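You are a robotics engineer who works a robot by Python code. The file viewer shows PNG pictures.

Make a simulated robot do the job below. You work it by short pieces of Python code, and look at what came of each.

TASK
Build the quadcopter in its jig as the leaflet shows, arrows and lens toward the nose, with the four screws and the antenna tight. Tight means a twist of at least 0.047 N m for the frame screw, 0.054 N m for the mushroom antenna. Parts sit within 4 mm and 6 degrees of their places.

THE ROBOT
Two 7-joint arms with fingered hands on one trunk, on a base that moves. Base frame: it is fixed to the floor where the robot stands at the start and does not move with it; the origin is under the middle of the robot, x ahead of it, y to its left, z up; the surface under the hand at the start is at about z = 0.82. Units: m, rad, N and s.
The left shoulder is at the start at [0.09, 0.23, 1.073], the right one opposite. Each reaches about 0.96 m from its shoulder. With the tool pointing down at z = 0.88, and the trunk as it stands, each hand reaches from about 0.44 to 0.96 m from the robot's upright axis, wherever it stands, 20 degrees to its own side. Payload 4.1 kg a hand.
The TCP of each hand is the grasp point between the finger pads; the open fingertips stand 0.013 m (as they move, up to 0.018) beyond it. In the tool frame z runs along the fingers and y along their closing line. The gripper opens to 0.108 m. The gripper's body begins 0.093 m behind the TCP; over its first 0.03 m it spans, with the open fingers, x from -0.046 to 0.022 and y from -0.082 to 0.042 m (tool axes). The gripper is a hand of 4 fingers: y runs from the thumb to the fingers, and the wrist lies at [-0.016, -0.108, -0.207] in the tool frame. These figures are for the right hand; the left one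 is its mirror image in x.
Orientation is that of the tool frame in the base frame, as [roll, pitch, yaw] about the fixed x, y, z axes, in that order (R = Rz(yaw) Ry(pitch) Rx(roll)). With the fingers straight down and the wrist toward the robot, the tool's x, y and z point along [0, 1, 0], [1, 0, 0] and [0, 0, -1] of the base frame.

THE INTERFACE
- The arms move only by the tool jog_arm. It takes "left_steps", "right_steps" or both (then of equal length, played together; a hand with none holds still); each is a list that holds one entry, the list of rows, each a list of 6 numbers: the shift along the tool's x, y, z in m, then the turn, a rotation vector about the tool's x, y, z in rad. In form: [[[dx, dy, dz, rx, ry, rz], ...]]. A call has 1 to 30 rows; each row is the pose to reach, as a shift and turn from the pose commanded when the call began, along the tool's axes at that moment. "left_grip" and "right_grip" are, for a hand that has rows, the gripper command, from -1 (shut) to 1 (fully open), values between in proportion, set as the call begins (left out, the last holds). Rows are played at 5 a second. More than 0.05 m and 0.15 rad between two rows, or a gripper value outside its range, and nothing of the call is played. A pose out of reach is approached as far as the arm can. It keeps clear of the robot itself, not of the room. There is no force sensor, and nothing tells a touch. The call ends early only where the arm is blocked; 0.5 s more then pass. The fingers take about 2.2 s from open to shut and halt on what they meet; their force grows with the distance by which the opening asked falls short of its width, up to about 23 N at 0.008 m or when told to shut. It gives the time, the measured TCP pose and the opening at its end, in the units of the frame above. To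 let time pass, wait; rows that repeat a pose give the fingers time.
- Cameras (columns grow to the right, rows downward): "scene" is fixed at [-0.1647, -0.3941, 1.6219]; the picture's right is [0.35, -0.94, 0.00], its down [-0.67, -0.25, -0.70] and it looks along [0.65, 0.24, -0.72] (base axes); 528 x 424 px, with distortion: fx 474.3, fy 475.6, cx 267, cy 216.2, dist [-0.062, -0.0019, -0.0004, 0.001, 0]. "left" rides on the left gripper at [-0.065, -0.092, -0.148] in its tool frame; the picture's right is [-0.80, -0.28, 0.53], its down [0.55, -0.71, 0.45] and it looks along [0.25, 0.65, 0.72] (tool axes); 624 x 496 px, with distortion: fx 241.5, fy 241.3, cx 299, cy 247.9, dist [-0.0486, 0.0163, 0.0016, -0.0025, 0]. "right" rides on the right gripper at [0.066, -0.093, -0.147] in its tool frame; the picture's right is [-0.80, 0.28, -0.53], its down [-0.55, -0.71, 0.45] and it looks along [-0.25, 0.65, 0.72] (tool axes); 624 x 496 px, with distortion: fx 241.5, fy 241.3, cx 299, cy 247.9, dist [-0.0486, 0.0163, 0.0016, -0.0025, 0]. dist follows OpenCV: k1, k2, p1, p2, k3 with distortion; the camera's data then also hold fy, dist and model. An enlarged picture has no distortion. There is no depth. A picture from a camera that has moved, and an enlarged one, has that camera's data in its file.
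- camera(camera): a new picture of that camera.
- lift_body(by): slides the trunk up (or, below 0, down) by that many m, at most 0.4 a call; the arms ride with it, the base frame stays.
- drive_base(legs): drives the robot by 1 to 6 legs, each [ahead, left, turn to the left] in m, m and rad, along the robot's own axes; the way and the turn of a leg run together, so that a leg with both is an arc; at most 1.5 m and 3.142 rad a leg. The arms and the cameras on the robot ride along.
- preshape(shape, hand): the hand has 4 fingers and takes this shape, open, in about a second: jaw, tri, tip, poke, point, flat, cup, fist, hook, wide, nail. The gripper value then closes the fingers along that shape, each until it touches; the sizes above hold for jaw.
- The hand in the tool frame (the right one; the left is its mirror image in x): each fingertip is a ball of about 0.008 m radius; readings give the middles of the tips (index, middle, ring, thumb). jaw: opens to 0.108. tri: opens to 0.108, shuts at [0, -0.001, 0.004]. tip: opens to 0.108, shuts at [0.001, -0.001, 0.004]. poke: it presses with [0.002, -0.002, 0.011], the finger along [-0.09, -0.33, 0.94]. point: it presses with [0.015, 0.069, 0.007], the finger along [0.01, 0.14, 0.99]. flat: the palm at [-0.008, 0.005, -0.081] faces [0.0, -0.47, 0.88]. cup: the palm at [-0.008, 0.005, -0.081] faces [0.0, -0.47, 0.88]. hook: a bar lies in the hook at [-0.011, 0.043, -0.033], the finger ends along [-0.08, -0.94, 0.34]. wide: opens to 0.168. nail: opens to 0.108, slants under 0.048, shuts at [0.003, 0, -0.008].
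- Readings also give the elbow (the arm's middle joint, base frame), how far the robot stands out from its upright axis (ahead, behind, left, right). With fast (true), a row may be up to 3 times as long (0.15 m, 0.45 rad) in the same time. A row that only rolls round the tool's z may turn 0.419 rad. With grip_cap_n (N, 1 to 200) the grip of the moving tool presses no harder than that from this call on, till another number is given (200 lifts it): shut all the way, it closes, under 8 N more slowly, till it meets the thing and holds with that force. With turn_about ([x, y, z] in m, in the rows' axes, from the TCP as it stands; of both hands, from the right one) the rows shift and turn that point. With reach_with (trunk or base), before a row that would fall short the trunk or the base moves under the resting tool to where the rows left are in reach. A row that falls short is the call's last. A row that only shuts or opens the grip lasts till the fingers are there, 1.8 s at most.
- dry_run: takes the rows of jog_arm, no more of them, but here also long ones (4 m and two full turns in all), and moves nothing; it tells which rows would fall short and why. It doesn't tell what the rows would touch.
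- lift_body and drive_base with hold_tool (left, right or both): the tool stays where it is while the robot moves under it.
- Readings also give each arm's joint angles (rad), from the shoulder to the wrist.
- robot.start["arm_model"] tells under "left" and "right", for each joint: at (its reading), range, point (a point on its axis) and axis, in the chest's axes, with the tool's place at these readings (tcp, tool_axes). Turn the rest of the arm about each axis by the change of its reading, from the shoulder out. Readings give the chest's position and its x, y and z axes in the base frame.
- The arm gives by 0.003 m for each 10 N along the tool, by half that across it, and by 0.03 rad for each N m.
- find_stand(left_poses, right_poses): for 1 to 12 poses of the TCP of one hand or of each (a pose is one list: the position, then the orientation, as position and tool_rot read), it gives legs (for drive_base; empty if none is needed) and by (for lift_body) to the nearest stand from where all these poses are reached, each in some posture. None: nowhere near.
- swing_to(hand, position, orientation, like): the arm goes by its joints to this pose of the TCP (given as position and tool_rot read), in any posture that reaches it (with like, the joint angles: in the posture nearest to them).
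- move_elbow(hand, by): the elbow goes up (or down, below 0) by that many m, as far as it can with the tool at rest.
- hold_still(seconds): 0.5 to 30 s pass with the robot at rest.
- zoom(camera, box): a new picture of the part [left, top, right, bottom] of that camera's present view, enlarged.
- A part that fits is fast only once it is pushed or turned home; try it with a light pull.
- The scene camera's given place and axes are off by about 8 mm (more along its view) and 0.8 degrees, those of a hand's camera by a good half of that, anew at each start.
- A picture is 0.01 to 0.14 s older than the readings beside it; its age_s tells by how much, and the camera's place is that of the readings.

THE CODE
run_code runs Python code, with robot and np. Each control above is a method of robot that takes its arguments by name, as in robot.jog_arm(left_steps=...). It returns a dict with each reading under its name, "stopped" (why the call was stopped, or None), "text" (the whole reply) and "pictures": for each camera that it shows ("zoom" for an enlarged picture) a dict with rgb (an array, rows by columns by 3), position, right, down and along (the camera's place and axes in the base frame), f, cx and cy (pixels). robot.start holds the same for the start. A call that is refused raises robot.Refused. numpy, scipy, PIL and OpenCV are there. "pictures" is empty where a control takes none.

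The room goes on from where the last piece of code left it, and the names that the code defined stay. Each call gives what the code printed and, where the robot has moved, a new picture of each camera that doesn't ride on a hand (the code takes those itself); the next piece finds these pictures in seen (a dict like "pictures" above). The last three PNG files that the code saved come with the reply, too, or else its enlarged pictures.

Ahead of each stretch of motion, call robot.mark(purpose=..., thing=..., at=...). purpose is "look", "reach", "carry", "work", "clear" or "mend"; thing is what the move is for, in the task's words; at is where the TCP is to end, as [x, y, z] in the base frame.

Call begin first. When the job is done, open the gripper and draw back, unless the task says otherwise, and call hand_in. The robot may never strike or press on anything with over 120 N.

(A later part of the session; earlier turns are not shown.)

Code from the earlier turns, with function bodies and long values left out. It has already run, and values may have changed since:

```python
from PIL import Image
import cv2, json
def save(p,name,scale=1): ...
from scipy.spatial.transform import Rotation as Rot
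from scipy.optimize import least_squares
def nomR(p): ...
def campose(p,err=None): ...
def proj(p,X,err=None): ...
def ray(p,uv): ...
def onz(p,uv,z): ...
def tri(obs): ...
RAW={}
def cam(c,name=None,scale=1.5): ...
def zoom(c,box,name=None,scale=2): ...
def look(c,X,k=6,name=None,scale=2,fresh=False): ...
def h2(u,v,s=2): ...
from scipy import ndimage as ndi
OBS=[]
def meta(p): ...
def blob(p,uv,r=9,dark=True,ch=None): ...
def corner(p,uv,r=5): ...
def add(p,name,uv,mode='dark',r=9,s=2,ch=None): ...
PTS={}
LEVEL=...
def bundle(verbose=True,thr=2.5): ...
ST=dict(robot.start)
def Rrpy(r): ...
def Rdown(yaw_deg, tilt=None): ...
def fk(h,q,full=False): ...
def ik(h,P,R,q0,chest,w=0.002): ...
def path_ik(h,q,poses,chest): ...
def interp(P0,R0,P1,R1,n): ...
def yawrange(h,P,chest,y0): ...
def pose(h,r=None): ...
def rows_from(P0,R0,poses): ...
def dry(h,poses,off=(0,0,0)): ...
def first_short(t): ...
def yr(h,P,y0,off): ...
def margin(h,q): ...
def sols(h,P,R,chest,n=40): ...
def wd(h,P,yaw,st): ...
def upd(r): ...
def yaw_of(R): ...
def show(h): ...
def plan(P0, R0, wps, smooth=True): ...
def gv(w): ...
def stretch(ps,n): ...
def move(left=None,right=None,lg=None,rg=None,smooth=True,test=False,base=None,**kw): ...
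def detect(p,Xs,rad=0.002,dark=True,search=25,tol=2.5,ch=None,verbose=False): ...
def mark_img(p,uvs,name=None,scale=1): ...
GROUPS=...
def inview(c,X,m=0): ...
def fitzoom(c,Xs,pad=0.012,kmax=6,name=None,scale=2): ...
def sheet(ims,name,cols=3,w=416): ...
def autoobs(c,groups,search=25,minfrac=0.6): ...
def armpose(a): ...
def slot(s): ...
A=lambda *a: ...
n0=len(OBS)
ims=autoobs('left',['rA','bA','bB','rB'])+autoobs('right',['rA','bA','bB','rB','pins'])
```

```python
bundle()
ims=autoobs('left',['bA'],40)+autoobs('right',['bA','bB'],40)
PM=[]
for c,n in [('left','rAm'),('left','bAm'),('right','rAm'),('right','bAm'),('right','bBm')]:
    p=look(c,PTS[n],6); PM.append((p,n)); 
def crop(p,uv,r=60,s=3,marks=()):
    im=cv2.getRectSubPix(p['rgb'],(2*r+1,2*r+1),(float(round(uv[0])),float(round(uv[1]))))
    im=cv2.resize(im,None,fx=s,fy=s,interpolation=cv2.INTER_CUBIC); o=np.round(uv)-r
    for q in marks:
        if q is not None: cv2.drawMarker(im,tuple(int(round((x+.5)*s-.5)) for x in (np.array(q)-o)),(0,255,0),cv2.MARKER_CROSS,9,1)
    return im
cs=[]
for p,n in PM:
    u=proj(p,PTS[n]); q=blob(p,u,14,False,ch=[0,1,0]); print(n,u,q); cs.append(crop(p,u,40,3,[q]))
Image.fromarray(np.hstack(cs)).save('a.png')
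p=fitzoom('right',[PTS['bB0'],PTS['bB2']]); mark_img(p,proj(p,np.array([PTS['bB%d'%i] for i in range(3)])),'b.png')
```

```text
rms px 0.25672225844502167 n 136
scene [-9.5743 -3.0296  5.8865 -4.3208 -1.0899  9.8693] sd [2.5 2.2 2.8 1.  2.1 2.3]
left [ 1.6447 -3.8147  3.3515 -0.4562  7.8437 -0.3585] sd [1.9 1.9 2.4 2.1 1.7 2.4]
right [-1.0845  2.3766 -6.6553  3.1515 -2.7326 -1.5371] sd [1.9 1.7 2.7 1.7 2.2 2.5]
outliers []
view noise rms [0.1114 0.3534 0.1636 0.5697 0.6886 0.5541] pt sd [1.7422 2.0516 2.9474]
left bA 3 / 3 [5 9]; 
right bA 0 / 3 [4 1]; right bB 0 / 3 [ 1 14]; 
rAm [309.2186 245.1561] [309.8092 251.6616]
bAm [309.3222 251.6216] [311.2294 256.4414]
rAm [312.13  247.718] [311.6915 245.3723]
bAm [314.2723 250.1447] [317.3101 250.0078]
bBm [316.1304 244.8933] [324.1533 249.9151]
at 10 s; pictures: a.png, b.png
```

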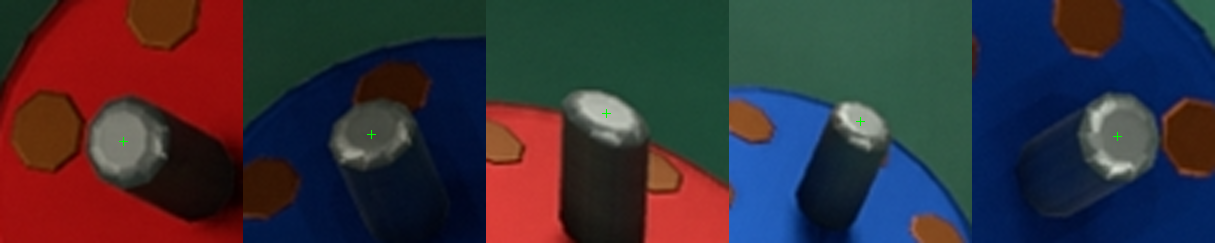

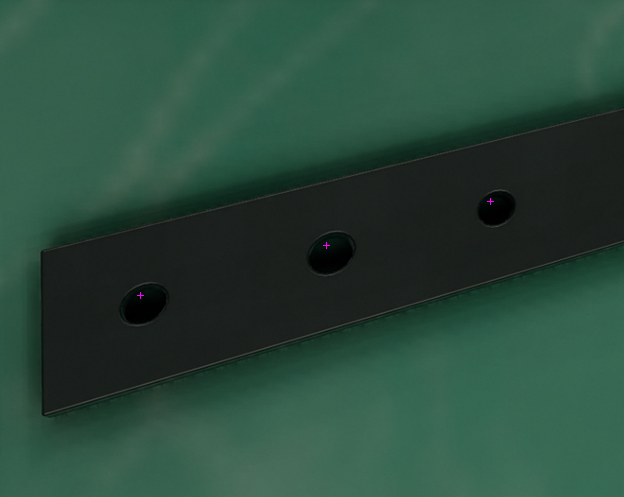

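```python
def ortho(p,X,half=0.01,res=0.0001,Rp=None,gray=False):
    n=int(round(half/res)); a=np.arange(-n,n+1)*res; U,V=np.meshgrid(a,a)
    ex,ey=(A(0,-1,0),A(-1,0,0)) if Rp is None else Rp   # picture right = -y, down = -x
    G=np.array(X)+U.reshape(-1,1)*ex+V.reshape(-1,1)*ey; uv=proj(p,G).astype(np.float32).reshape(2*n+1,2*n+1,2)
    im=cv2.remap(p['rgb'],uv[...,0],uv[...,1],cv2.INTER_CUBIC,borderMode=cv2.BORDER_REPLICATE)
    return im,(lambda q: np.array(X)+(q[0]-n)*res*ex+(q[1]-n)*res*ey),(lambda Y: np.array([(np.array(Y)-X)@ex/res+n,(np.array(Y)-X)@ey/res+n]))
def ringmap(im,rpx,dark=True,sig=1.5,ch=None):
    g=im.astype(float); g=g.mean(2) if ch is None else g@np.array(ch,float)
    g=ndi.gaussian_filter(np.log(g+12),sig); gy,gx=np.gradient(g); m=np.hypot(gx,gy); k=1/(m+np.percentile(m,80)+1e-9); gx*=k; gy*=k
    n=int(rpx+4); y,x=np.mgrid[-n:n+1,-n:n+1]; r=np.hypot(x,y)+1e-9; w=np.exp(-((r-rpx)/1.2)**2/2); w/=w.sum()
    return (cv2.filter2D(gx,-1,w*x/r)+cv2.filter2D(gy,-1,w*y/r))*(1 if dark else -1)
def circle(p,X,rads=(0.0018,0.0026),search=0.003,dark=True,res=0.0001,ch=None):
    im,to3,to2=ortho(p,X,search+rads[1]+0.001,res); n=im.shape[0]//2; y,x=np.mgrid[-n:n+1,-n:n+1]; ok=np.hypot(x,y)<=search/res; best=None
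    for r in np.arange(rads[0],rads[1]+1e-9,0.0001):
        s=ringmap(im,r/res,dark,ch=ch); s2=np.where(ok,s,-9); k=np.unravel_index(np.argmax(s2),s.shape)
        if best is None or s[k]>best[0]: best=(s[k],r,k,s)
    sc,r,k,s=best; q=np.array([k[1],k[0]],float)
    for ax,(a,b) in enumerate([(s[k[0],k[1]-1],s[k[0],k[1]+1]),(s[k[0]-1,k[1]],s[k[0]+1,k[1]])]):
        d=a+b-2*sc
        if d<0: q[ax]+=np.clip(0.5*(a-b)/d,-1,1)
    vis=cv2.resize(im,None,fx=1,fy=1); vis=np.clip((vis/255.)**0.6*255,0,255).astype(np.uint8); cv2.drawMarker(vis,(int(round(q[0])),int(round(q[1]))),(255,0,255),cv2.MARKER_CROSS,7,1)
    Y=to3(q); return dict(X=Y,uv=proj(p,Y),r=r,score=sc,vis=cv2.resize(vis,(130,130),interpolation=cv2.INTER_AREA))
def strip(vs,name,cols=9):
    vs=list(vs); cols=min(cols,len(vs))
    while len(vs)%cols: vs.append(np.zeros_like(vs[0]))
    Image.fromarray(np.vstack([np.hstack(vs[i:i+cols]) for i in range(0,len(vs),cols)])).save(name)
def obs_holes(c,ns,rads=(0.0018,0.0026),search=0.003,dark=True,minsc=0.4,store=True):
    ns=[n for n in ns if inview(c,PTS[n],3)]; vs=[]
    if not ns: return vs
    p=fitzoom(c,[PTS[n] for n in ns])
    for n in ns:
        d=circle(p,PTS[n],rads,search,dark); print(c,n,np.round((d['X']-PTS[n])[:2]*1000,2),round(d['r']*1000,1),round(d['score'],2),end=' | ')
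        if d['score']>minsc and store: OBS.append((meta(p),d['uv'],n))
        vs.append(d['vis'])
    print(); return vs
for p,n in PM: OBS.append((meta(p),blob(p,proj(p,PTS[n]),14,False,ch=[0,1,0]),n))
del OBS[n0:n0+9]
H3=lambda a:[a+'0',a+'1',a+'2']
vs=[]
for c,a in [('left','rA'),('left','bA'),('right','rA'),('right','bA'),('right','bB'),('scene','bB')]: vs+=obs_holes(c,H3(a))
strip(vs,'a.png'); bundle()
for a in('rA','bA','bB','rB'): print(a,armpose(a), np.linalg.norm((PTS.get(a+'m',PTS[a+'0'])-PTS[a+'0'])[:2]),PTS.get(a+'m'))
```

```text
left rA0 [-1.11 -0.16] 2.3 0.91 | left rA1 [-1.03 -0.14] 2.6 0.93 | left rA2 [-0.99 -0.11] 2.4 0.94 | 
left bA0 [-1.    0.14] 2.3 0.91 | left bA1 [-1.03  0.14] 2.6 0.89 | left bA2 [-1.04  0.09] 2.3 0.91 | 
right rA0 [0.67 0.46] 2.3 0.96 | right rA1 [0.57 0.5 ] 2.6 0.96 | right rA2 [0.53 0.42] 2.3 0.97 | 
right bA0 [-0.13  0.23] 2.5 0.98 | right bA1 [0.02 0.19] 2.6 0.95 | right bA2 [0.11 0.14] 2.5 0.98 | 
right bB0 [ 0.13 -1.28] 2.3 0.94 | right bB1 [ 0.02 -1.3 ] 2.5 0.89 | right bB2 [ 0.33 -1.33] 2.3 0.95 | 
scene bB0 [-0.03 -0.  ] 2.2 0.93 | scene bB1 [0.   0.01] 2.5 0.93 | scene bB2 [ 0.04 -0.09] 2.2 0.92 | 
rms px 0.2594478817834005 n 153
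scene [-7.885  -3.4745  8.083  -3.8148 -0.5844  8.5455] sd [2.  2.1 2.4 0.9 1.7 2. ]
left [ 2.658  -5.4375  3.7975 -0.3036  7.6431 -2.0575] sd [1.6 1.5 2.2 1.9 1.4 2.2]
right [-0.6682  1.5545 -5.5601  3.3892 -0.4022 -2.6211] sd [1.7 1.6 2.3 1.5 1.6 2.1]
outliers []
view noise rms [0.2288 0.4617 0.2433 0.697  0.8133 0.5574] pt sd [1.3536 1.3785 2.8071]
rA (array([ 0.6491, -0.1663,  0.8269]), np.float64(177.27928945386904)) 0.12916623463102467 [ 0.6501 -0.1664  0.8568]
bA (array([ 0.7382, -0.2568,  0.827 ]), np.float64(-14.940681401702623)) 0.12898265829040112 [ 0.737  -0.2565  0.8568]
bB (array([ 0.6664, -0.4736,  0.8269]), np.float64(-13.411230566569008)) 0.12910795246475879 [ 0.6654 -0.4733  0.8568]
rB (array([ 0.2064, -0.4429,  0.827 ]), np.float64(167.37615136126007)) 0.0 None
at 10 s; pictures: a.png
```

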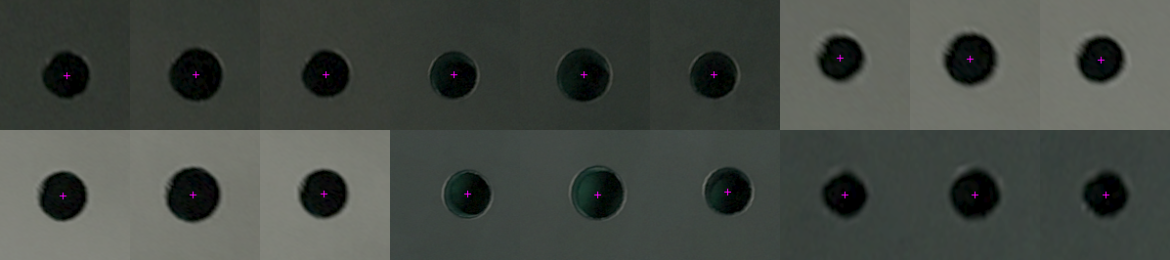

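```python
def tips(h):
    P,R=pose(h); return P+np.array(ST[h+'_fingertips'])@R.T
def sphere_outline(p,X,r):
    c,R=campose(p); d=(X-c); L=np.linalg.norm(d); d/=L; a=np.cross(d,[0,0,1.]); a/=np.linalg.norm(a); b=np.cross(d,a); t=np.linspace(0,2*np.pi,40)
    return proj(p,X-d*r*r/L+r*np.sqrt(1-(r/L)**2)*(np.outer(np.cos(t),a)+np.outer(np.sin(t),b)))
def overlay(p,curves=(),pts=(),gamma=0.7,scale=1):
    im=np.clip((p['rgb']/255.)**gamma*255,0,255).astype(np.uint8)
    if scale!=1: im=cv2.resize(im,None,fx=scale,fy=scale,interpolation=cv2.INTER_CUBIC)
    for cv in curves:
        for q in cv: cv2.circle(im,tuple(int(round((x+.5)*scale-.5)) for x in q),1,(255,255,0),-1)
    for q in pts: cv2.drawMarker(im,tuple(int(round((x+.5)*scale-.5)) for x in q),(255,0,255),cv2.MARKER_CROSS,9,1)
    return im
ims=[]
for c,h in [('left','left'),('right','right'),('right','left'),('scene','right')]:
    T=tips(h)[[0,1,3]]; p=fitzoom(c,T,0.014); ims.append(overlay(p,[sphere_outline(p,t,0.008) for t in T]))
sheet(ims,'a.png',2,624)
```

```text
at 10 s; pictures: a.png
```

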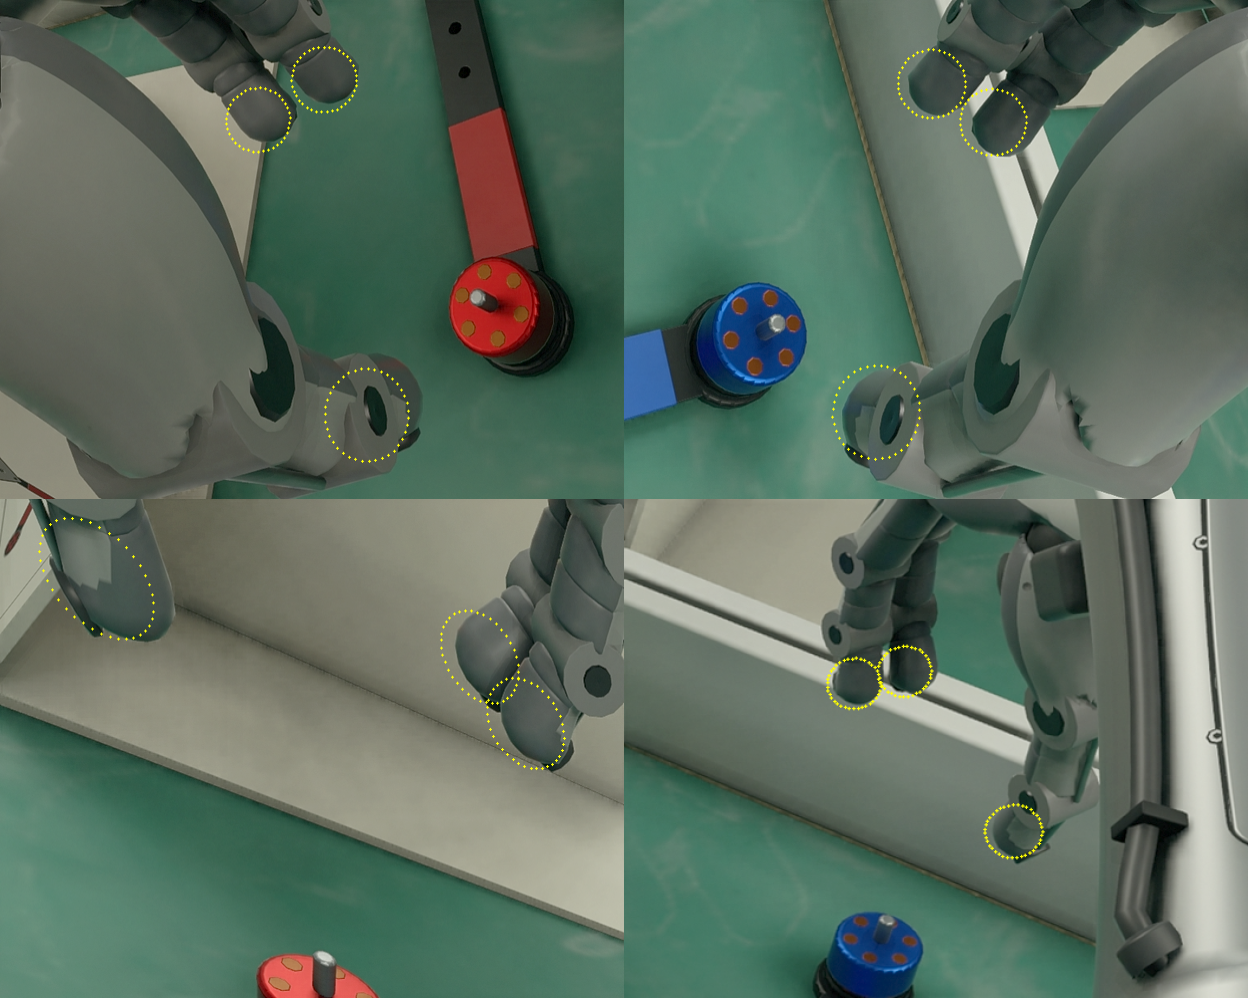

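```python
def at_tool(X,R,off): return np.array(X)-R@np.array(off)
RL,RR_=Rdown(10),Rdown(35)
TLp=at_tool([*PTS['rAm'][:2],0.8435],RL,[0.001,0.001,0]); TRp=at_tool([*PTS['bBm'][:2],0.8435],RR_,[-0.0007,0.001,0])
robot.mark(purpose='reach',thing='red arm (left hand) and blue arm (right hand)',at=TRp.tolist())
r=move(left=[(TLp,RL,0.02)],right=[(TRp,RR_,0.02)],lg=gv(0.05),rg=gv(0.05))
ims=[]
for c in('left','right','scene'): cam(c)
for c,h in [('left','left'),('right','right'),('right','left'),('scene','right')]:
    T=tips(h)[[0,1,3]]; p=fitzoom(c,T,0.02); ims.append(overlay(p,[sphere_outline(p,t,0.008) for t in T]))
sheet(ims,'a.png',2,624)
```

```text
err mm [-0.1881 -1.8706  1.6   ] mrad [ 2.8 -4.2  0.7] | left t 11.7 [ 0.6491 -0.1694  0.8451] yaw 10.04 z [ 0.0042  0.0028 -1.    ] w 0.05 q [ 1.52 -0.04 -1.39  0.55 -2.19  1.12 -1.9 ] el [0.348, 0.0876, 1.1448]
 err mm [ 0.362  -0.9709  0.3   ] mrad [ 3.1 -1.   2.3] | right t 11.7 [ 0.6645 -0.4743  0.8438] yaw 35.13 z [ 0.001   0.0031 -1.    ] w 0.05 q [ 0.81  0.91 -0.51  1.08  1.41 -1.1  -0.57] el [0.2387, -0.4961, 1.0594]
at 12 s; pictures: scene, a.png
```

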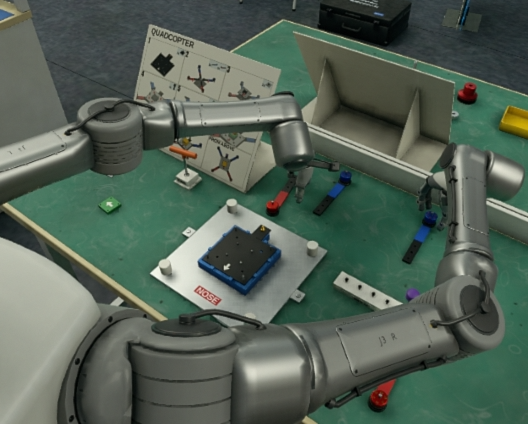

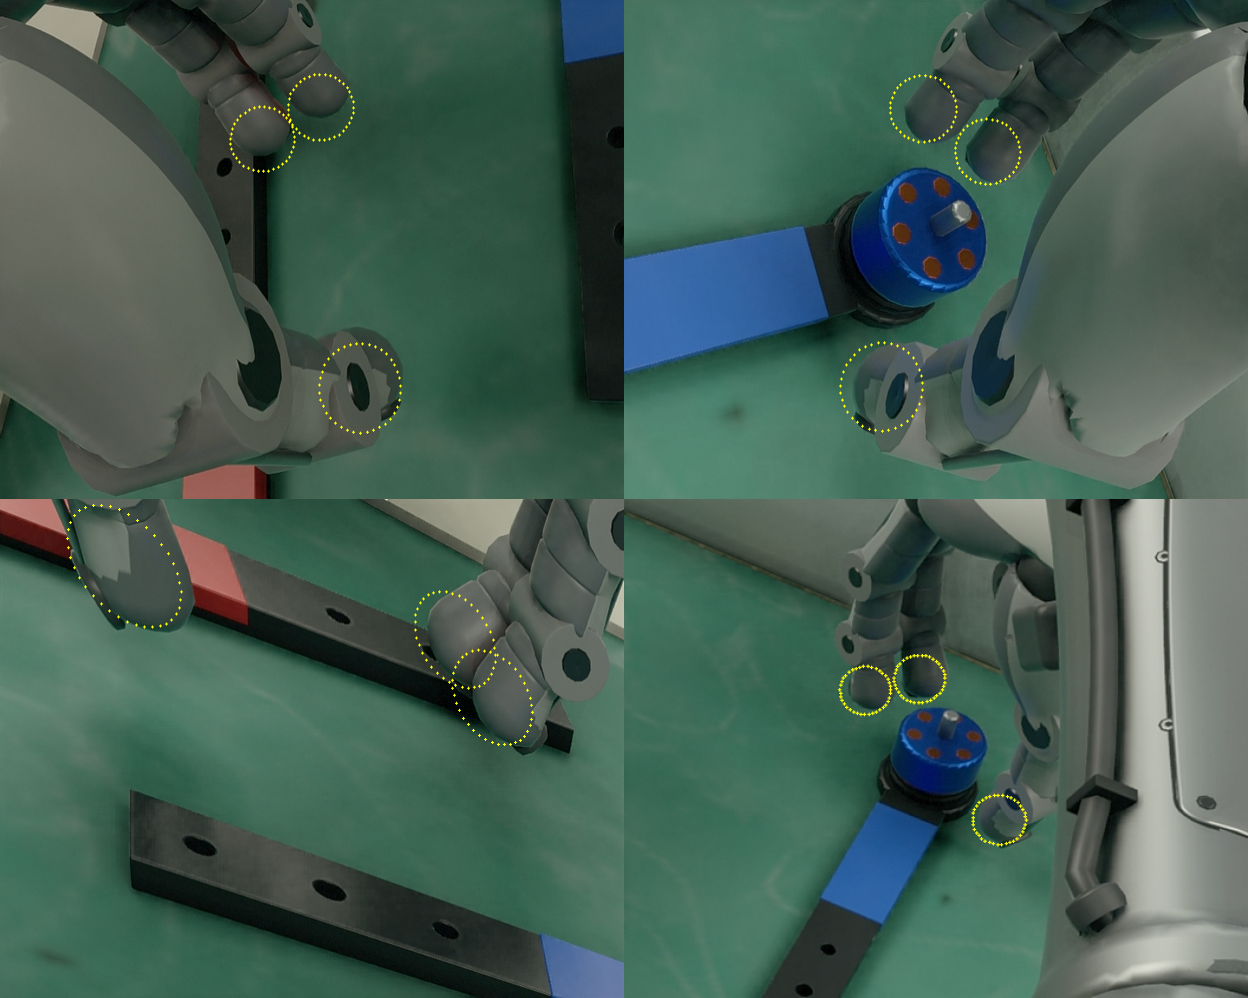

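```python
print(r['text'])
p=look('scene',[0.63,-0.14,0.85],4,'a.png'); cam('left','b.png'); cam('right','c.png')
```

```text
t: 11.7
left_position: [0.6491, -0.1694, 0.8451]
left_tool_rot: [3.137, -0.002, 1.746]
left_width: 0.05
left_shape: tri
left_fingertips: [[-0.0085, 0.0318, 0.0043], [0.0092, 0.0334, 0.0041], [0.0266, -0.0061, -0.0592], [0.0029, -0.0325, 0.0026]]
left_joint angles: [1.522, -0.035, -1.388, 0.553, -2.194, 1.122, -1.901]
left_elbow: [0.348, 0.0876, 1.1448]
right_position: [0.6645, -0.4743, 0.8438]
right_tool_rot: [3.139, -0.002, 2.184]
right_width: 0.05
right_shape: tri
right_fingertips: [[0.01, 0.0329, 0.0039], [-0.0099, 0.0331, 0.0038], [-0.0276, -0.0069, -0.0593], [-0.0024, -0.0326, 0.0025]]
right_joint angles: [0.81, 0.913, -0.506, 1.08, 1.408, -1.096, -0.567]
right_elbow: [0.2387, -0.4961, 1.0594]
left joints allow a turn about the tool's z of: [0.698, -0.175]
right joints allow a turn about the tool's z of: [2.443, -0.349]
trunk travel left (down, up): [-0.69, 0.25]
robot x, y, heading: [-0.1018, -0.003, 0.003]
stands out: [0.832, 0.289, 0.317, 0.597]
chest position: [-0.0929, -0.0023, 1.1844]
chest axes: [[1.0, -0.0001, -0.005], [0.0001, 1.0, 0.0026], [0.005, -0.0026, 1.0]]
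at 12 s; pictures: a.png, b.png, c.png
```

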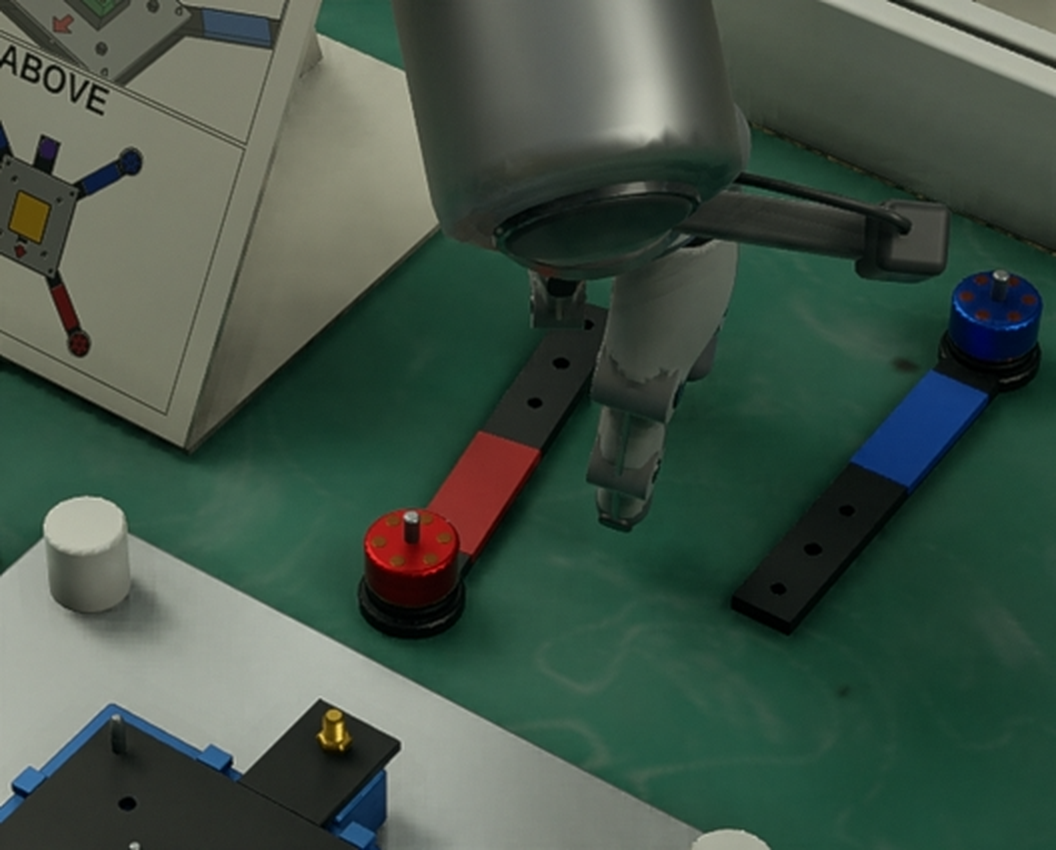

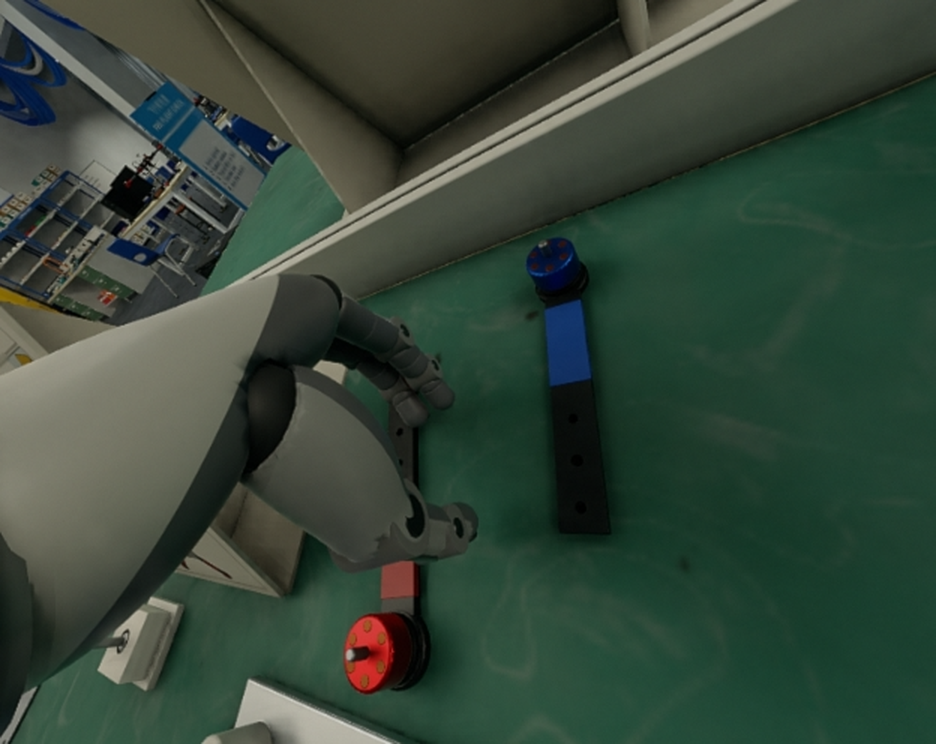

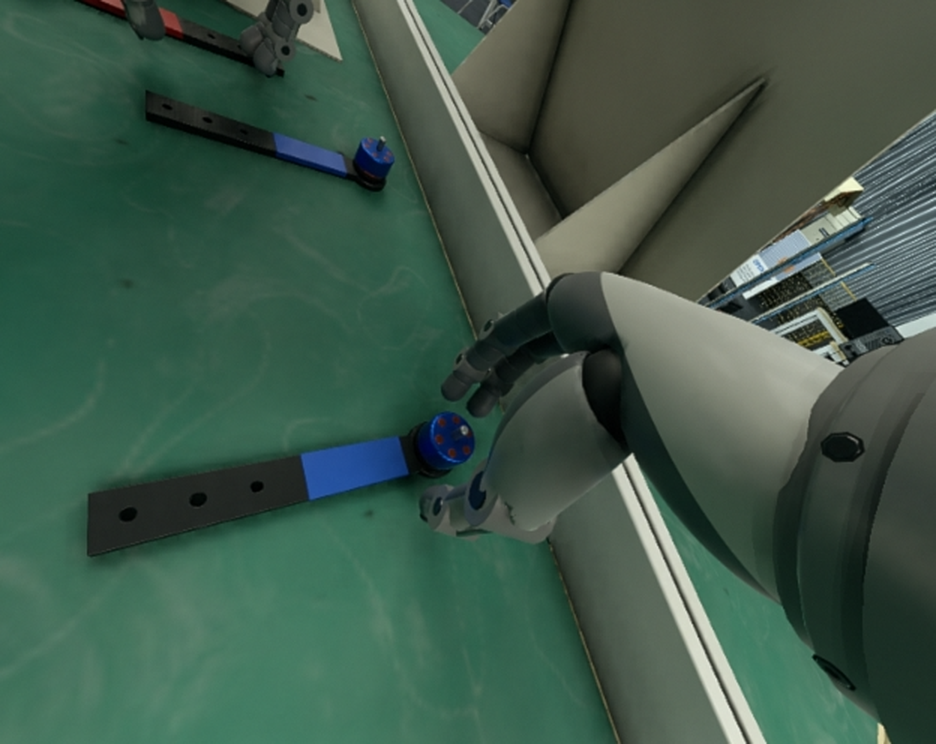

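```python
pS=look('scene',[0.63,-0.14,0.85],4)
zh=PTS['rA0'][2]; zm=PTS['rAm'][2]
PTS['rC1']=onz(pS,h2(561,363),zh); PTS['rC2']=onz(pS,h2(534,403),zh); PTS['rC0']=2*PTS['rC1']-PTS['rC2']; PTS['rCm']=onz(pS,h2(411,516),zm)
LEVEL[0]+=H3('rC'); LEVEL[7].append('rCm')
def obs_top(c,n):
    p=look(c,PTS[n],6); d=circle(p,PTS[n],(0.0012,0.0018),0.004,False,ch=[0,1,0]); print(c,n,np.round((d['X']-PTS[n])[:2]*1000,2),round(d['r']*1000,1),round(d['score'],2))
    if d['score']>0.5: OBS.append((meta(p),d['uv'],n))
    return [d['vis']]
vs=obs_holes('scene',['rC1','rC2'])+obs_holes('right',['rC2']+H3('bA'))+obs_holes('right',H3('bB'))+obs_holes('left',H3('bA'),search=0.004)
vs+=obs_top('scene','rCm')+obs_top('left','rCm')+obs_top('left','bAm')+obs_top('right','bAm')+obs_top('right','bBm')
strip(vs,'a.png'); VS=[0.0008,0.002]; K,keys=bundle()
for k,kk in zip(keys,K): print(k[0],np.array(k[1:]),np.round(kk*1000,1))
print(armpose('rC'),PTS['rCm'],PTS['bBm'])
```

```text
scene rC1 [-0.04  0.07] 2.5 0.92 | scene rC2 [ 0.23 -0.13] 2.2 0.94 | 
right rC2 [ 0.48 -1.1 ] 2.3 0.9 | right bA0 [ 0.35 -0.91] 2.3 0.88 | right bA1 [ 0.33 -0.79] 2.6 0.9 | right bA2 [ 0.25 -0.86] 2.3 0.85 | 
right bB0 [ 0.73 -0.13] 2.3 0.93 | right bB1 [ 1.   -0.17] 2.6 0.89 | right bB2 [ 0.62 -0.11] 2.3 0.96 | 
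left bA0 [ 1.51 -0.1 ] 2.3 0.85 | left bA1 [ 1.66 -0.1 ] 2.6 0.85 | left bA2 [ 1.81 -0.14] 2.3 0.91 | 
scene rCm [0.12 0.34] 1.8 0.56
left rCm [1.49 1.55] 1.7 0.59
left bAm [1.78 0.89] 1.2 0.52
right bAm [ 0.32 -0.24] 1.8 0.76
right bBm [0.83 0.48] 1.8 0.44
rms px 0.34921193337325623 n 169
scene [-7.2222 -3.2057  7.6066 -3.7284 -1.5679  5.9983] sd [2.4 2.1 2.7 0.9 2.1 2.3]
left [ 2.5489 -3.5755  3.6134  1.3961  6.67   -4.7172] sd [1.8 1.6 2.4 2.2 1.9 2.6]
right [-0.3631  1.0802 -5.4491  4.5352 -1.0595 -4.7943] sd [1.8 1.7 2.5 1.9 1.9 2.5]
outliers []
view noise rms [0.282  0.7552 0.3685 2.3815 0.8612 1.4259] pt sd [1.7014 1.6644 2.7805]
left [ 0.3725 -0.0706  1.4505] [ 0.3 -0.1  0.5 -1.5 -0.4 -1.2]
left [ 0.4709 -0.0691  1.3103] [ 0.2  0.3 -0.5 -1.6  1.1  0.6]
left [ 0.5699 -0.2451  1.0751] [-0.5 -1.9  0.3 -0.2 -0.8 -2.4]
left [ 0.5704 -0.2511  0.9934] [ 0.2  1.  -0.2  6.2  0.8  2.5]
right [ 0.2513 -0.447   1.4123] [ 0.1 -0.2 -0.4  1.1 -0.4 -0.2]
right [ 0.3491 -0.4458  1.2734] [ 0.2  0.  -0.2  0.5  0.8 -0.9]
right [ 0.5512 -0.4743  0.9903] [ 0.   0.1 -0.2 -0.2 -1.3  1.1]
right [ 0.552  -0.4719  1.0797] [-0.4  0.1  0.6 -0.9  0.8 -0.6]
(array([ 0.5756, -0.1206,  0.8269]), np.float64(173.7582137824414)) [ 0.5763 -0.1206  0.8567] [ 0.6664 -0.4728  0.8566]
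at 12 s; pictures: a.png
```

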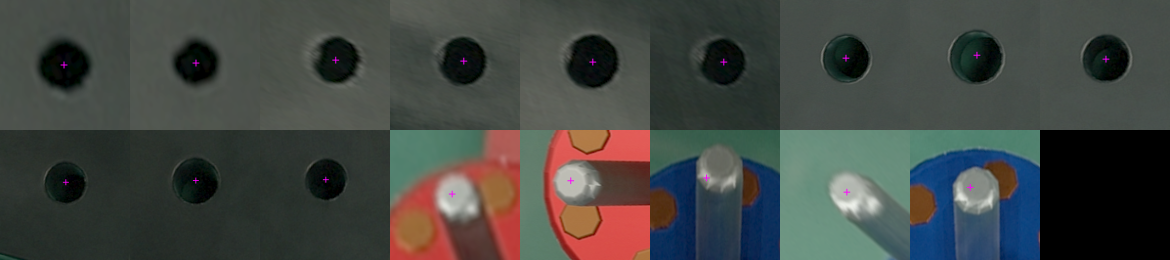

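```python
OBS[:]=OBS[:-4] if OBS[-1][2]=='bBm' else OBS[:-3]; print([o[2] for o in OBS[-3:]]); VS=[0.0007,0.002]; bundle(False)
c1,d1=ray(pS,h2(130,532)); c2,d2=ray(pS,h2(700,838)); nrm=np.cross(d1,d2)
for uv in [(250,681),(400,731)]:
    c,d=ray(RAW['left'],h2(*uv,1.5)); print(c+d*((c1-c)@nrm)/(d@nrm))
print(onz(pS,h2(700,838),0.828), PTS['rCm'],PTS['bBm'])
```

```text
['bA1', 'bA2', 'rCm']
[ 0.5721 -0.0181  0.8298]
[ 0.5469 -0.1185  0.8241]
[ 0.5111 -0.2294  0.828 ] [ 0.5758 -0.1211  0.8568] [ 0.666  -0.4728  0.8568]
at 12 s; pictures: none, as the robot has not moved
```

```python
CMD={'left':(TLp,RL),'right':(TRp,RR_)}
_move=move
def go(left=None,right=None,resync=(),**kw):
    base={h:(pose(h) if h in resync else CMD[h]) for h in('left','right')}
    r=_move(left=left,right=right,base=base,**kw)
    if not kw.get('test'):
        for h,w in(('left',left),('right',right)):
            if w is not None: CMD[h]=(np.array(w[-1][0],float),w[-1][1])
        if r.get('stopped'): print(r['text'])
    return r
T=at_tool([*PTS['rCm'][:2],0.846],RL,[0.001,0.001,0])
robot.mark(purpose='mend',thing='red arm, which slid away; the right hand grips the blue arm',at=T.tolist())
r=go(left=[(A(TLp[0]-0.01,TLp[1]+0.006,0.885),RL,0.02),(A(T[0],T[1],0.885),RL,0.025),(T,RL,0.012)],right=[(TRp,RR_)],rg=-1)
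print(ST['right_fingertips'])
ims=[]
for c in('left','right','scene'): cam(c)
for c,h in [('left','left'),('right','right'),('scene','left'),('scene','right')]:
    T_=tips(h)[[0,1,3]]; p=fitzoom(c,T_,0.025); ims.append(overlay(p))
sheet(ims,'a.png',2,624)
```

```text
err mm [-1.6142  0.8351  3.1   ] mrad [-1.3  1.4  2.7] | left t 15.5 [ 0.5734 -0.1214  0.8491] yaw 10.15 z [-0.0014 -0.0013 -1.    ] w 0.05 q [ 1.5   0.22 -1.46  1.16 -2.25  1.31 -1.58] el [0.3732, 0.181, 1.1625]
 err mm [0.862  0.4291 0.9   ] mrad [ 3.1 -1.   2.3] | right t 15.5 [ 0.665  -0.4729  0.8444] yaw 35.13 z [ 0.001   0.0031 -1.    ] w 0.0158 q [ 0.81  0.91 -0.51  1.08  1.41 -1.09 -0.57] el [0.2392, -0.4924, 1.0593]
[[0.0101, 0.0152, 0.0051], [-0.0108, 0.0124, 0.0045], [-0.0257, -0.0044, -0.0703], [-0.0015, -0.0203, 0.0031]]
at 16 s; pictures: scene, a.png
```

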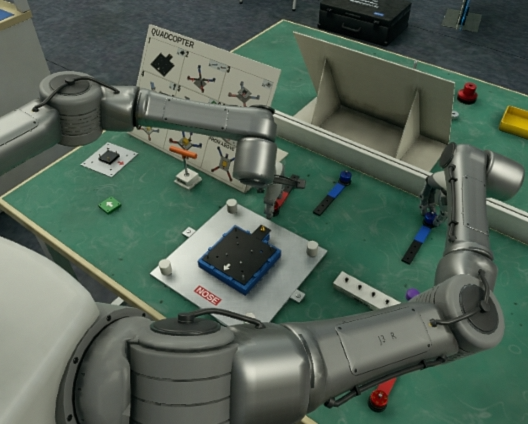

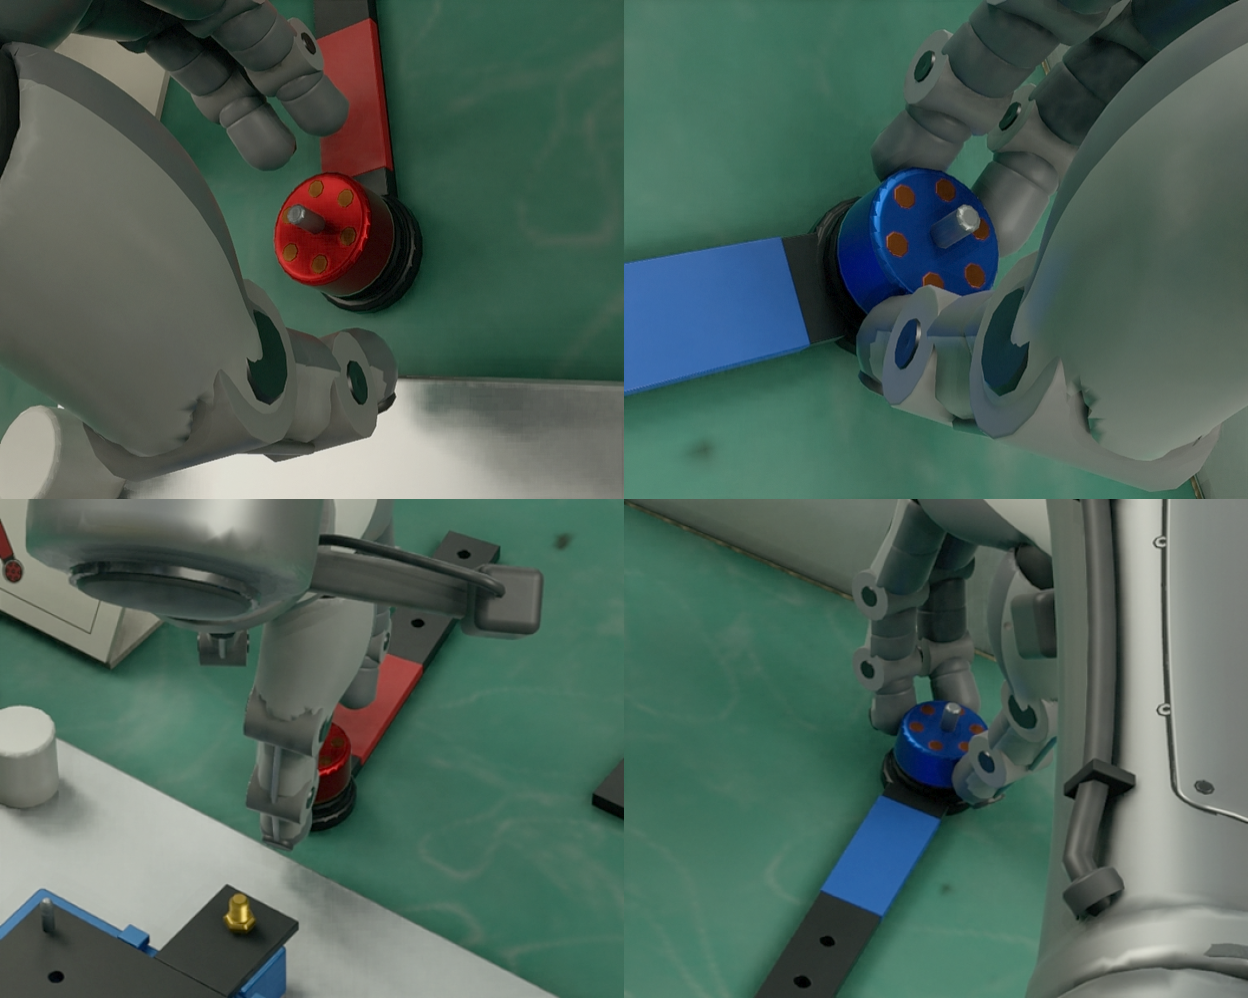

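```python
def nudge(h,d=(0,0,0),rv=(0,0,0),about=None):
    P,R=CMD[h]; Q=Rot.from_rotvec(rv).as_matrix(); P2=P+np.array(d)
    if about is not None: P2=np.array(about)+Q@(P-np.array(about))+np.array(d)
    return P2,Q@R
def grip(h,g,**kw):
    r=upd(robot.jog_arm(**{h+'_steps':[[[0.0]*6]],h+'_grip':g},**kw)); show(h); print(ST[h+'_fingertips']); return r
robot.mark(purpose='reach',thing='red arm',at=[0.575,-0.122,0.845])
r=go(left=[nudge('left',(0.001,-0.0005,-0.004))]*1); CMD['left']=(T-A(0,0,0.001),RL)
r=grip('left',-1)
robot.mark(purpose='carry',thing='red arm and blue arm',at=[0.665,-0.473,0.90])
r=go(left=[(*nudge('left',(0,0,0.05)),0.015)],right=[(*nudge('right',(0,0,0.05)),0.015)])
print(ST['left_fingertips'],ST['right_fingertips'])
cam('left','a.png',1);cam('right','b.png',1); cam('scene'); p=look('scene',[0.63,-0.3,0.88],2.2,'c.png')
```

```text
err mm [-0.6142  0.2351  2.    ] mrad [-1.6  3.4  2.7] | left t 16.2 [ 0.5754 -0.1225  0.844 ] yaw 10.15 z [-0.0034 -0.0016 -1.    ] w 0.05 q [ 1.49  0.21 -1.46  1.14 -2.25  1.3  -1.58] el [0.3703, 0.1776, 1.164]
left t 17.9 [ 0.5756 -0.1226  0.8441] yaw 10.15 z [-0.0034 -0.0016 -1.    ] w 0.0196 q [ 1.49  0.21 -1.46  1.14 -2.25  1.3  -1.58] el [0.3703, 0.1776, 1.164]
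[[-0.0101, 0.014, 0.0034], [0.0093, 0.0162, 0.0038], [0.0268, -0.0073, -0.0599], [0.0009, -0.0214, 0.0016]]
 err mm [ 0.8858  0.1351 -1.3   ] mrad [-1.6  3.4  2.7] | left t 19.6 [ 0.5759 -0.1221  0.8937] yaw 10.15 z [-0.0034 -0.0016 -1.    ] w 0.0161 q [ 1.56  0.26 -1.43  1.2  -2.19  1.35 -1.6 ] el [0.3762, 0.1881, 1.1942]
 err mm [ 1.462  -0.1709  0.2   ] mrad [ 3.1 -1.   2.3] | right t 19.6 [ 0.6656 -0.4735  0.8937] yaw 35.13 z [ 0.001   0.0031 -1.    ] w 0.0158 q [ 0.84  0.96 -0.49  1.14  1.41 -1.16 -0.51] el [0.2371, -0.5065, 1.0803]
[[-0.0106, 0.0122, 0.0037], [0.0094, 0.0164, 0.0046], [0.0276, -0.0047, -0.0715], [0.0006, -0.0203, 0.0031]] [[0.0099, 0.0149, 0.0051], [-0.0094, 0.0128, 0.0043], [-0.0257, -0.0044, -0.0703], [-0.0019, -0.0202, 0.0038]]
at 20 s; pictures: scene, a.png, b.png, c.png
```

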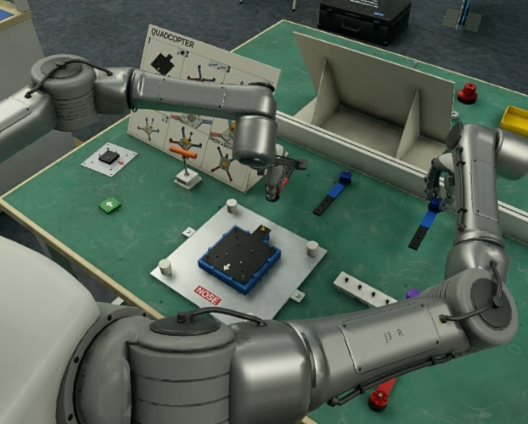

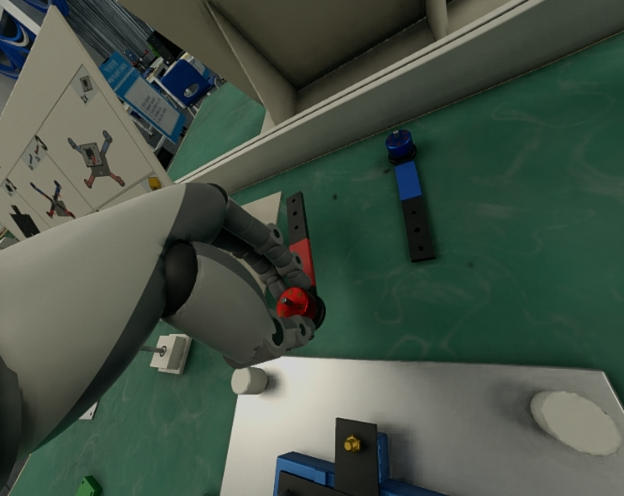

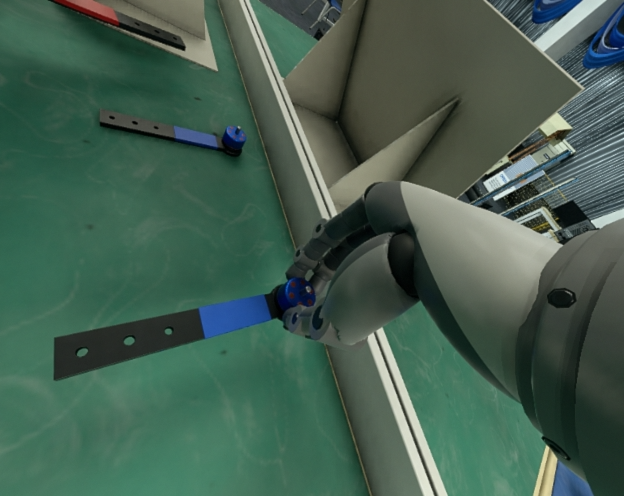

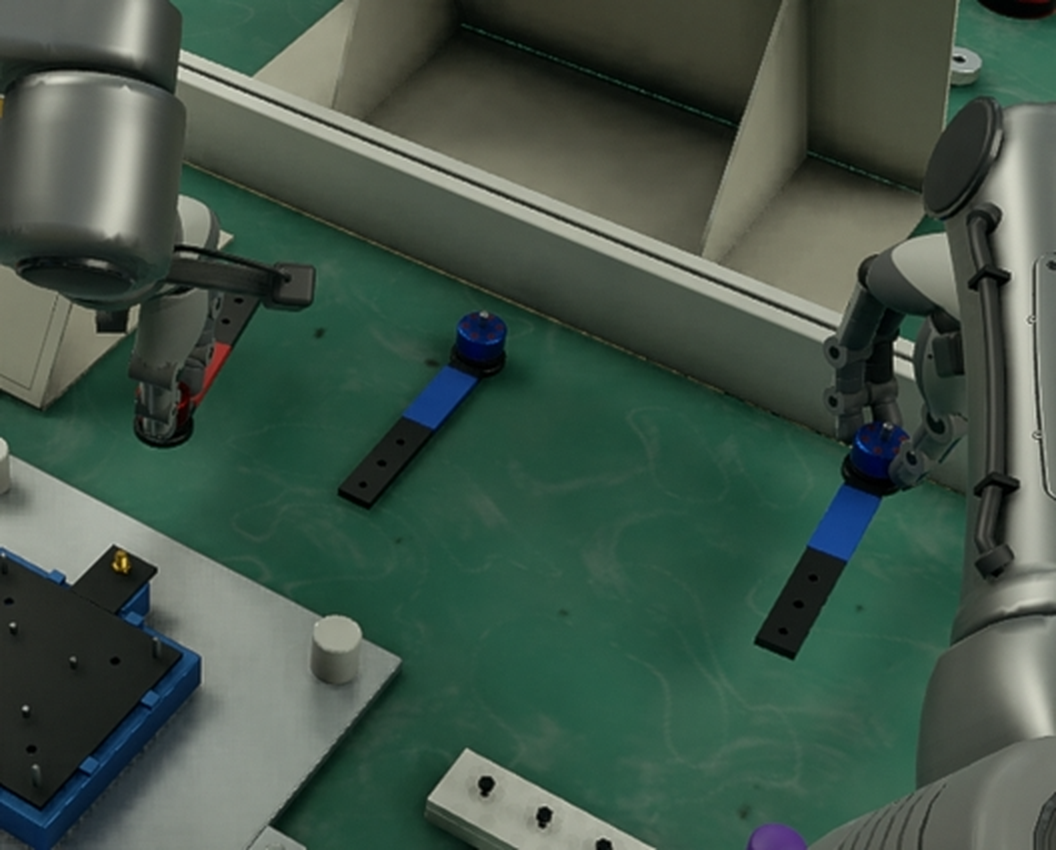

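```python
print([np.linalg.norm(PTS[a+'2']-PTS[a+'0']) for a in('rA','bA','bB','rB')],[np.linalg.norm(PTS['t'+s][:2]-PTS['s'+s][:2]) for s in('TL','TR','NL','NR')],PTS['hTL'][2],PTS['sTL'][2],PTS['tTL'][2])
ARM=np.array([[0,0,0],[0.0201,0,0],[0.0402,0,0],[0.1293,0,0.030]])
def Rz(deg): return Rot.from_euler('z',deg,degrees=True).as_matrix()
def fitpose(model,obs,P0,R0,prior=(0.01,0.1)):
    # obs: (p,uv,i)
    def res(x):
        R=Rot.from_rotvec(x[3:]).as_matrix()@R0; X=P0+x[:3]+model@R.T
        r=[(proj(p,X[i])-uv)/p['f']*np.linalg.norm(X[i]-p['position'])/0.0001 for p,uv,i in obs]
        return np.r_[np.concatenate(r),x[:3]/prior[0],x[3:]/prior[1]]
    s=least_squares(res,np.zeros(6),x_scale=0.001,loss='soft_l1',f_scale=2); rr=res(s.x)[:-6]*0.1
    return P0+s.x[:3],Rot.from_rotvec(s.x[3:]).as_matrix()@R0,rr.reshape(-1,2)
def shaft(p,X):
    u=proj(p,X); c,R=campose(p); rp=0.002*p['f']/((X-c)@R[:,2])
    g=ndi.gaussian_filter(p['rgb'].astype(float).min(2),rp*0.4); H,W=g.shape; y,x=np.mgrid[:H,:W]; g=np.where(np.hypot(x-u[0],y-u[1])<rp*2.5,g,0); k=np.unravel_index(np.argmax(g),g.shape)
    return blob(p,(k[1],k[0]),int(rp*1.8),False,ch=[0,1,0])
def meas_arm(P,R,cams,search=0.005,shaftcams=(),name='a.png',minsc=0.7):
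    X=P+ARM@R.T; obs=[]; vs=[]
    for c,ids in cams:
        ids=[i for i in ids if inview(c,X[i],3)]
        if not ids: continue
        p=fitzoom(c,X[ids],0.012)
        for i in ids:
            d=circle(p,X[i],(0.002,0.0027),search); vs.append(d['vis']); print(c,i,np.round((d['X']-X[i])[:2]*1000,1),round(d['score'],2),end=' | ')
            if d['score']>minsc: obs.append((p,d['uv'],i))
    for c in shaftcams:
        p=look(c,X[3],6); q=shaft(p,X[3]); obs.append((p,q,3)); vs.append(cv2.resize(crop(p,q,40,2,[q]),(130,130)))
    print(); strip(vs,name); P2,R2,rr=fitpose(ARM,obs,P,R); print('res mm',np.round(np.linalg.norm(rr,axis=1),2))
    print('hole0',P2,'yaw/pitch/roll deg',np.round(Rot.from_matrix(R2).as_euler('ZYX',degrees=True),2)); return P2,R2
def rel(Pa,Ra,Pb,Rb): return Ra.T@(Pb-Pa),Ra.T@Rb
def comp(Pa,Ra,p,r): return Pa+Ra@p,Ra@r
HELD={}
Pb,Rb=meas_arm(PTS['bB0']+A(0,0,0.05),Rz(armpose('bB')[1]),[('scene',[0,1,2]),('right',[0,1,2])],0.008,['scene','right'],'a.png'); HELD['right']=rel(*pose('right'),Pb,Rb)
Pa,Ra=meas_arm(PTS['rC0']+A(0,0,0.05),Rz(armpose('rC')[1]),[('scene',[2]),('left',[0,1,2]),('right',[0,1,2])],0.008,['left'],'b.png'); HELD['left']=rel(*pose('left'),Pa,Ra)
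```

```text
[np.float64(0.04009025392876169), np.float64(0.04009420760359375), np.float64(0.04005808597796677), np.float64(0.04009668054370222)] [np.float64(0.04026222396166261), np.float64(0.04013067962460594), np.float64(0.039970696044692444), np.float64(0.040114270741936665)] 0.854955575146732 0.8605797639302404 0.8677895215444722
scene 0 [-2.7 -3.1] 0.94 | scene 1 [-2.7 -2.8] 0.94 | scene 2 [-2.7 -2.6] 0.94 | right 0 [-2.7 -4.2] 0.37 | right 1 [-0.  4.] 0.33 | right 2 [-3.2 -3.6] 0.44 | 
res mm [0.05 0.01 0.07 0.21 0.92]
hole0 [ 0.5364 -0.446   0.8783] yaw/pitch/roll deg [-12.57   0.49  -1.03]
scene 2 [-6.   2.9] 0.86 | left 0 [-7.  4.] 0.94 | left 1 [-5.9  3.1] 0.94 | left 2 [-5.   2.3] 0.94 | right 0 [-7.  -3.8] 0.94 | right 1 [-6.  -3.8] 0.92 | right 2 [-5.2 -3.7] 0.95 | 
res mm [0.34 0.86 0.79 0.72 0.29 0.29 0.34 0.  ]
hole0 [ 0.7027 -0.1285  0.8721] yaw/pitch/roll deg [177.23  -1.82   0.85]
at 20 s; pictures: a.png, b.png
```

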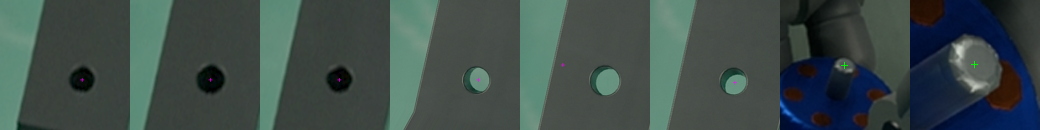

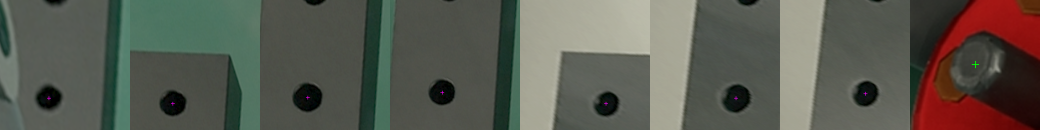

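```python
zp=PTS['hTL'][2]
pj=zoom('scene',[190,215,290,300])
for n,uv in dict(a0=(367,547),a1=(421,535),a2=(369,504),a3=(432,494),a4=(415,484),cNL=(144,437),cNR=(571,692),cTR=(897,345),cT1=(739,93),cT2=(840,149)).items():
    q=add(pj,n,uv,'corner',r=4)
    if q is not None: PTS[n]=onz(pj,q,zp); LEVEL[1].append(n)
pn=zoom('scene',[140,190,340,345]); LEVEL.append([])
for n,uv in dict(n0=(316,516),n1=(435,591),n2=(406,623),n3=(286,547)).items():
    PTS[n]=onz(pn,h2(*uv),0.828); LEVEL[-1].append(n)
p=look('scene',PTS['n0']/2+PTS['n2']/2,6)
for n in LEVEL[-1]: q=add(p,n,proj(p,PTS[n]),'corner',s=0); PTS[n]=onz(p,q,0.828)
JIG=['a0','a1','a2','a3','a4','cNL','cNR','cTR','cT1','cT2','n0','n1','n2','n3']
def slotpose(s,z):
    C=np.mean([PTS[k+n] for k in 'st' for n in('TL','TR','NL','NR')],0); d=PTS['t'+s]-C; d[2]=0; d/=np.linalg.norm(d)
    m=(PTS['t'+s]+PTS['s'+s])/2-d*0.0201; m[2]=z
    return m,Rz(np.degrees(np.arctan2(d[1],d[0])))
def tool_for(h,P,R):
    p,r=HELD[h]; RT=R@r.T; return P-RT@p,RT
TLg=tool_for('left',*slotpose('NL',0.879)); TRg=tool_for('right',*slotpose('TR',0.879)); print(TLg,TRg)
up=A(0,0,0.02)
wl=[(*nudge('left',(-0.01,0,0.022)),0.02),(TLg[0]+up,TLg[1],0.035),(*TLg,0.012)]; wr=[(*nudge('right',(-0.01,0.01,0.018)),0.02),(TRg[0]+up,TRg[1],0.035),(*TRg,0.012)]
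_=go(left=wl,right=wr,resync=('left','right'),test=True)
robot.mark(purpose='carry',thing='red arm to the nose left pins, blue arm to the tail right pins',at=TRg[0].tolist())
r=go(left=wl,right=wr,resync=('left','right'))
cam('left','a.png',1.5);cam('right','b.png',1.5); cam('scene'); p=look('scene',[0.41,-0.107,0.87],4,'c.png')
```

```text
(array([0.3325, 0.0249, 0.8966]), array([[ 0.7414,  0.6706,  0.0253],
       [ 0.671 , -0.7412, -0.0186],
       [ 0.0063,  0.0307, -0.9995]])) (array([ 0.4856, -0.2464,  0.8956]), array([[ 0.2259,  0.9739,  0.0229],
       [ 0.9741, -0.226 ,  0.0028],
       [ 0.0079,  0.0217, -0.9997]]))
14 rows: ['every row is in reach']
 err mm [0.8072 0.3952 2.8485] mrad [ 2.6 -2.7 -2.6] | left t 23.7 [0.3333 0.0253 0.8994] yaw -48.02 z [ 0.0279 -0.016  -0.9995] w 0.0161 q [ 1.5   0.9  -1.55  2.31 -2.33  0.94 -1.97] el [0.3267, 0.4205, 1.2353]
 err mm [-0.9579  0.2148 -2.3665] mrad [-3.5  1.9 -4.9] | right t 23.7 [ 0.4846 -0.2462  0.8932] yaw -13.34 z [ 0.021  -0.0009 -0.9998] w 0.0168 q [ 0.55  0.83 -0.7   2.26  0.4  -1.73  1.26] el [0.1827, -0.4888, 0.9719]
at 24 s; pictures: scene, a.png, b.png, c.png
```

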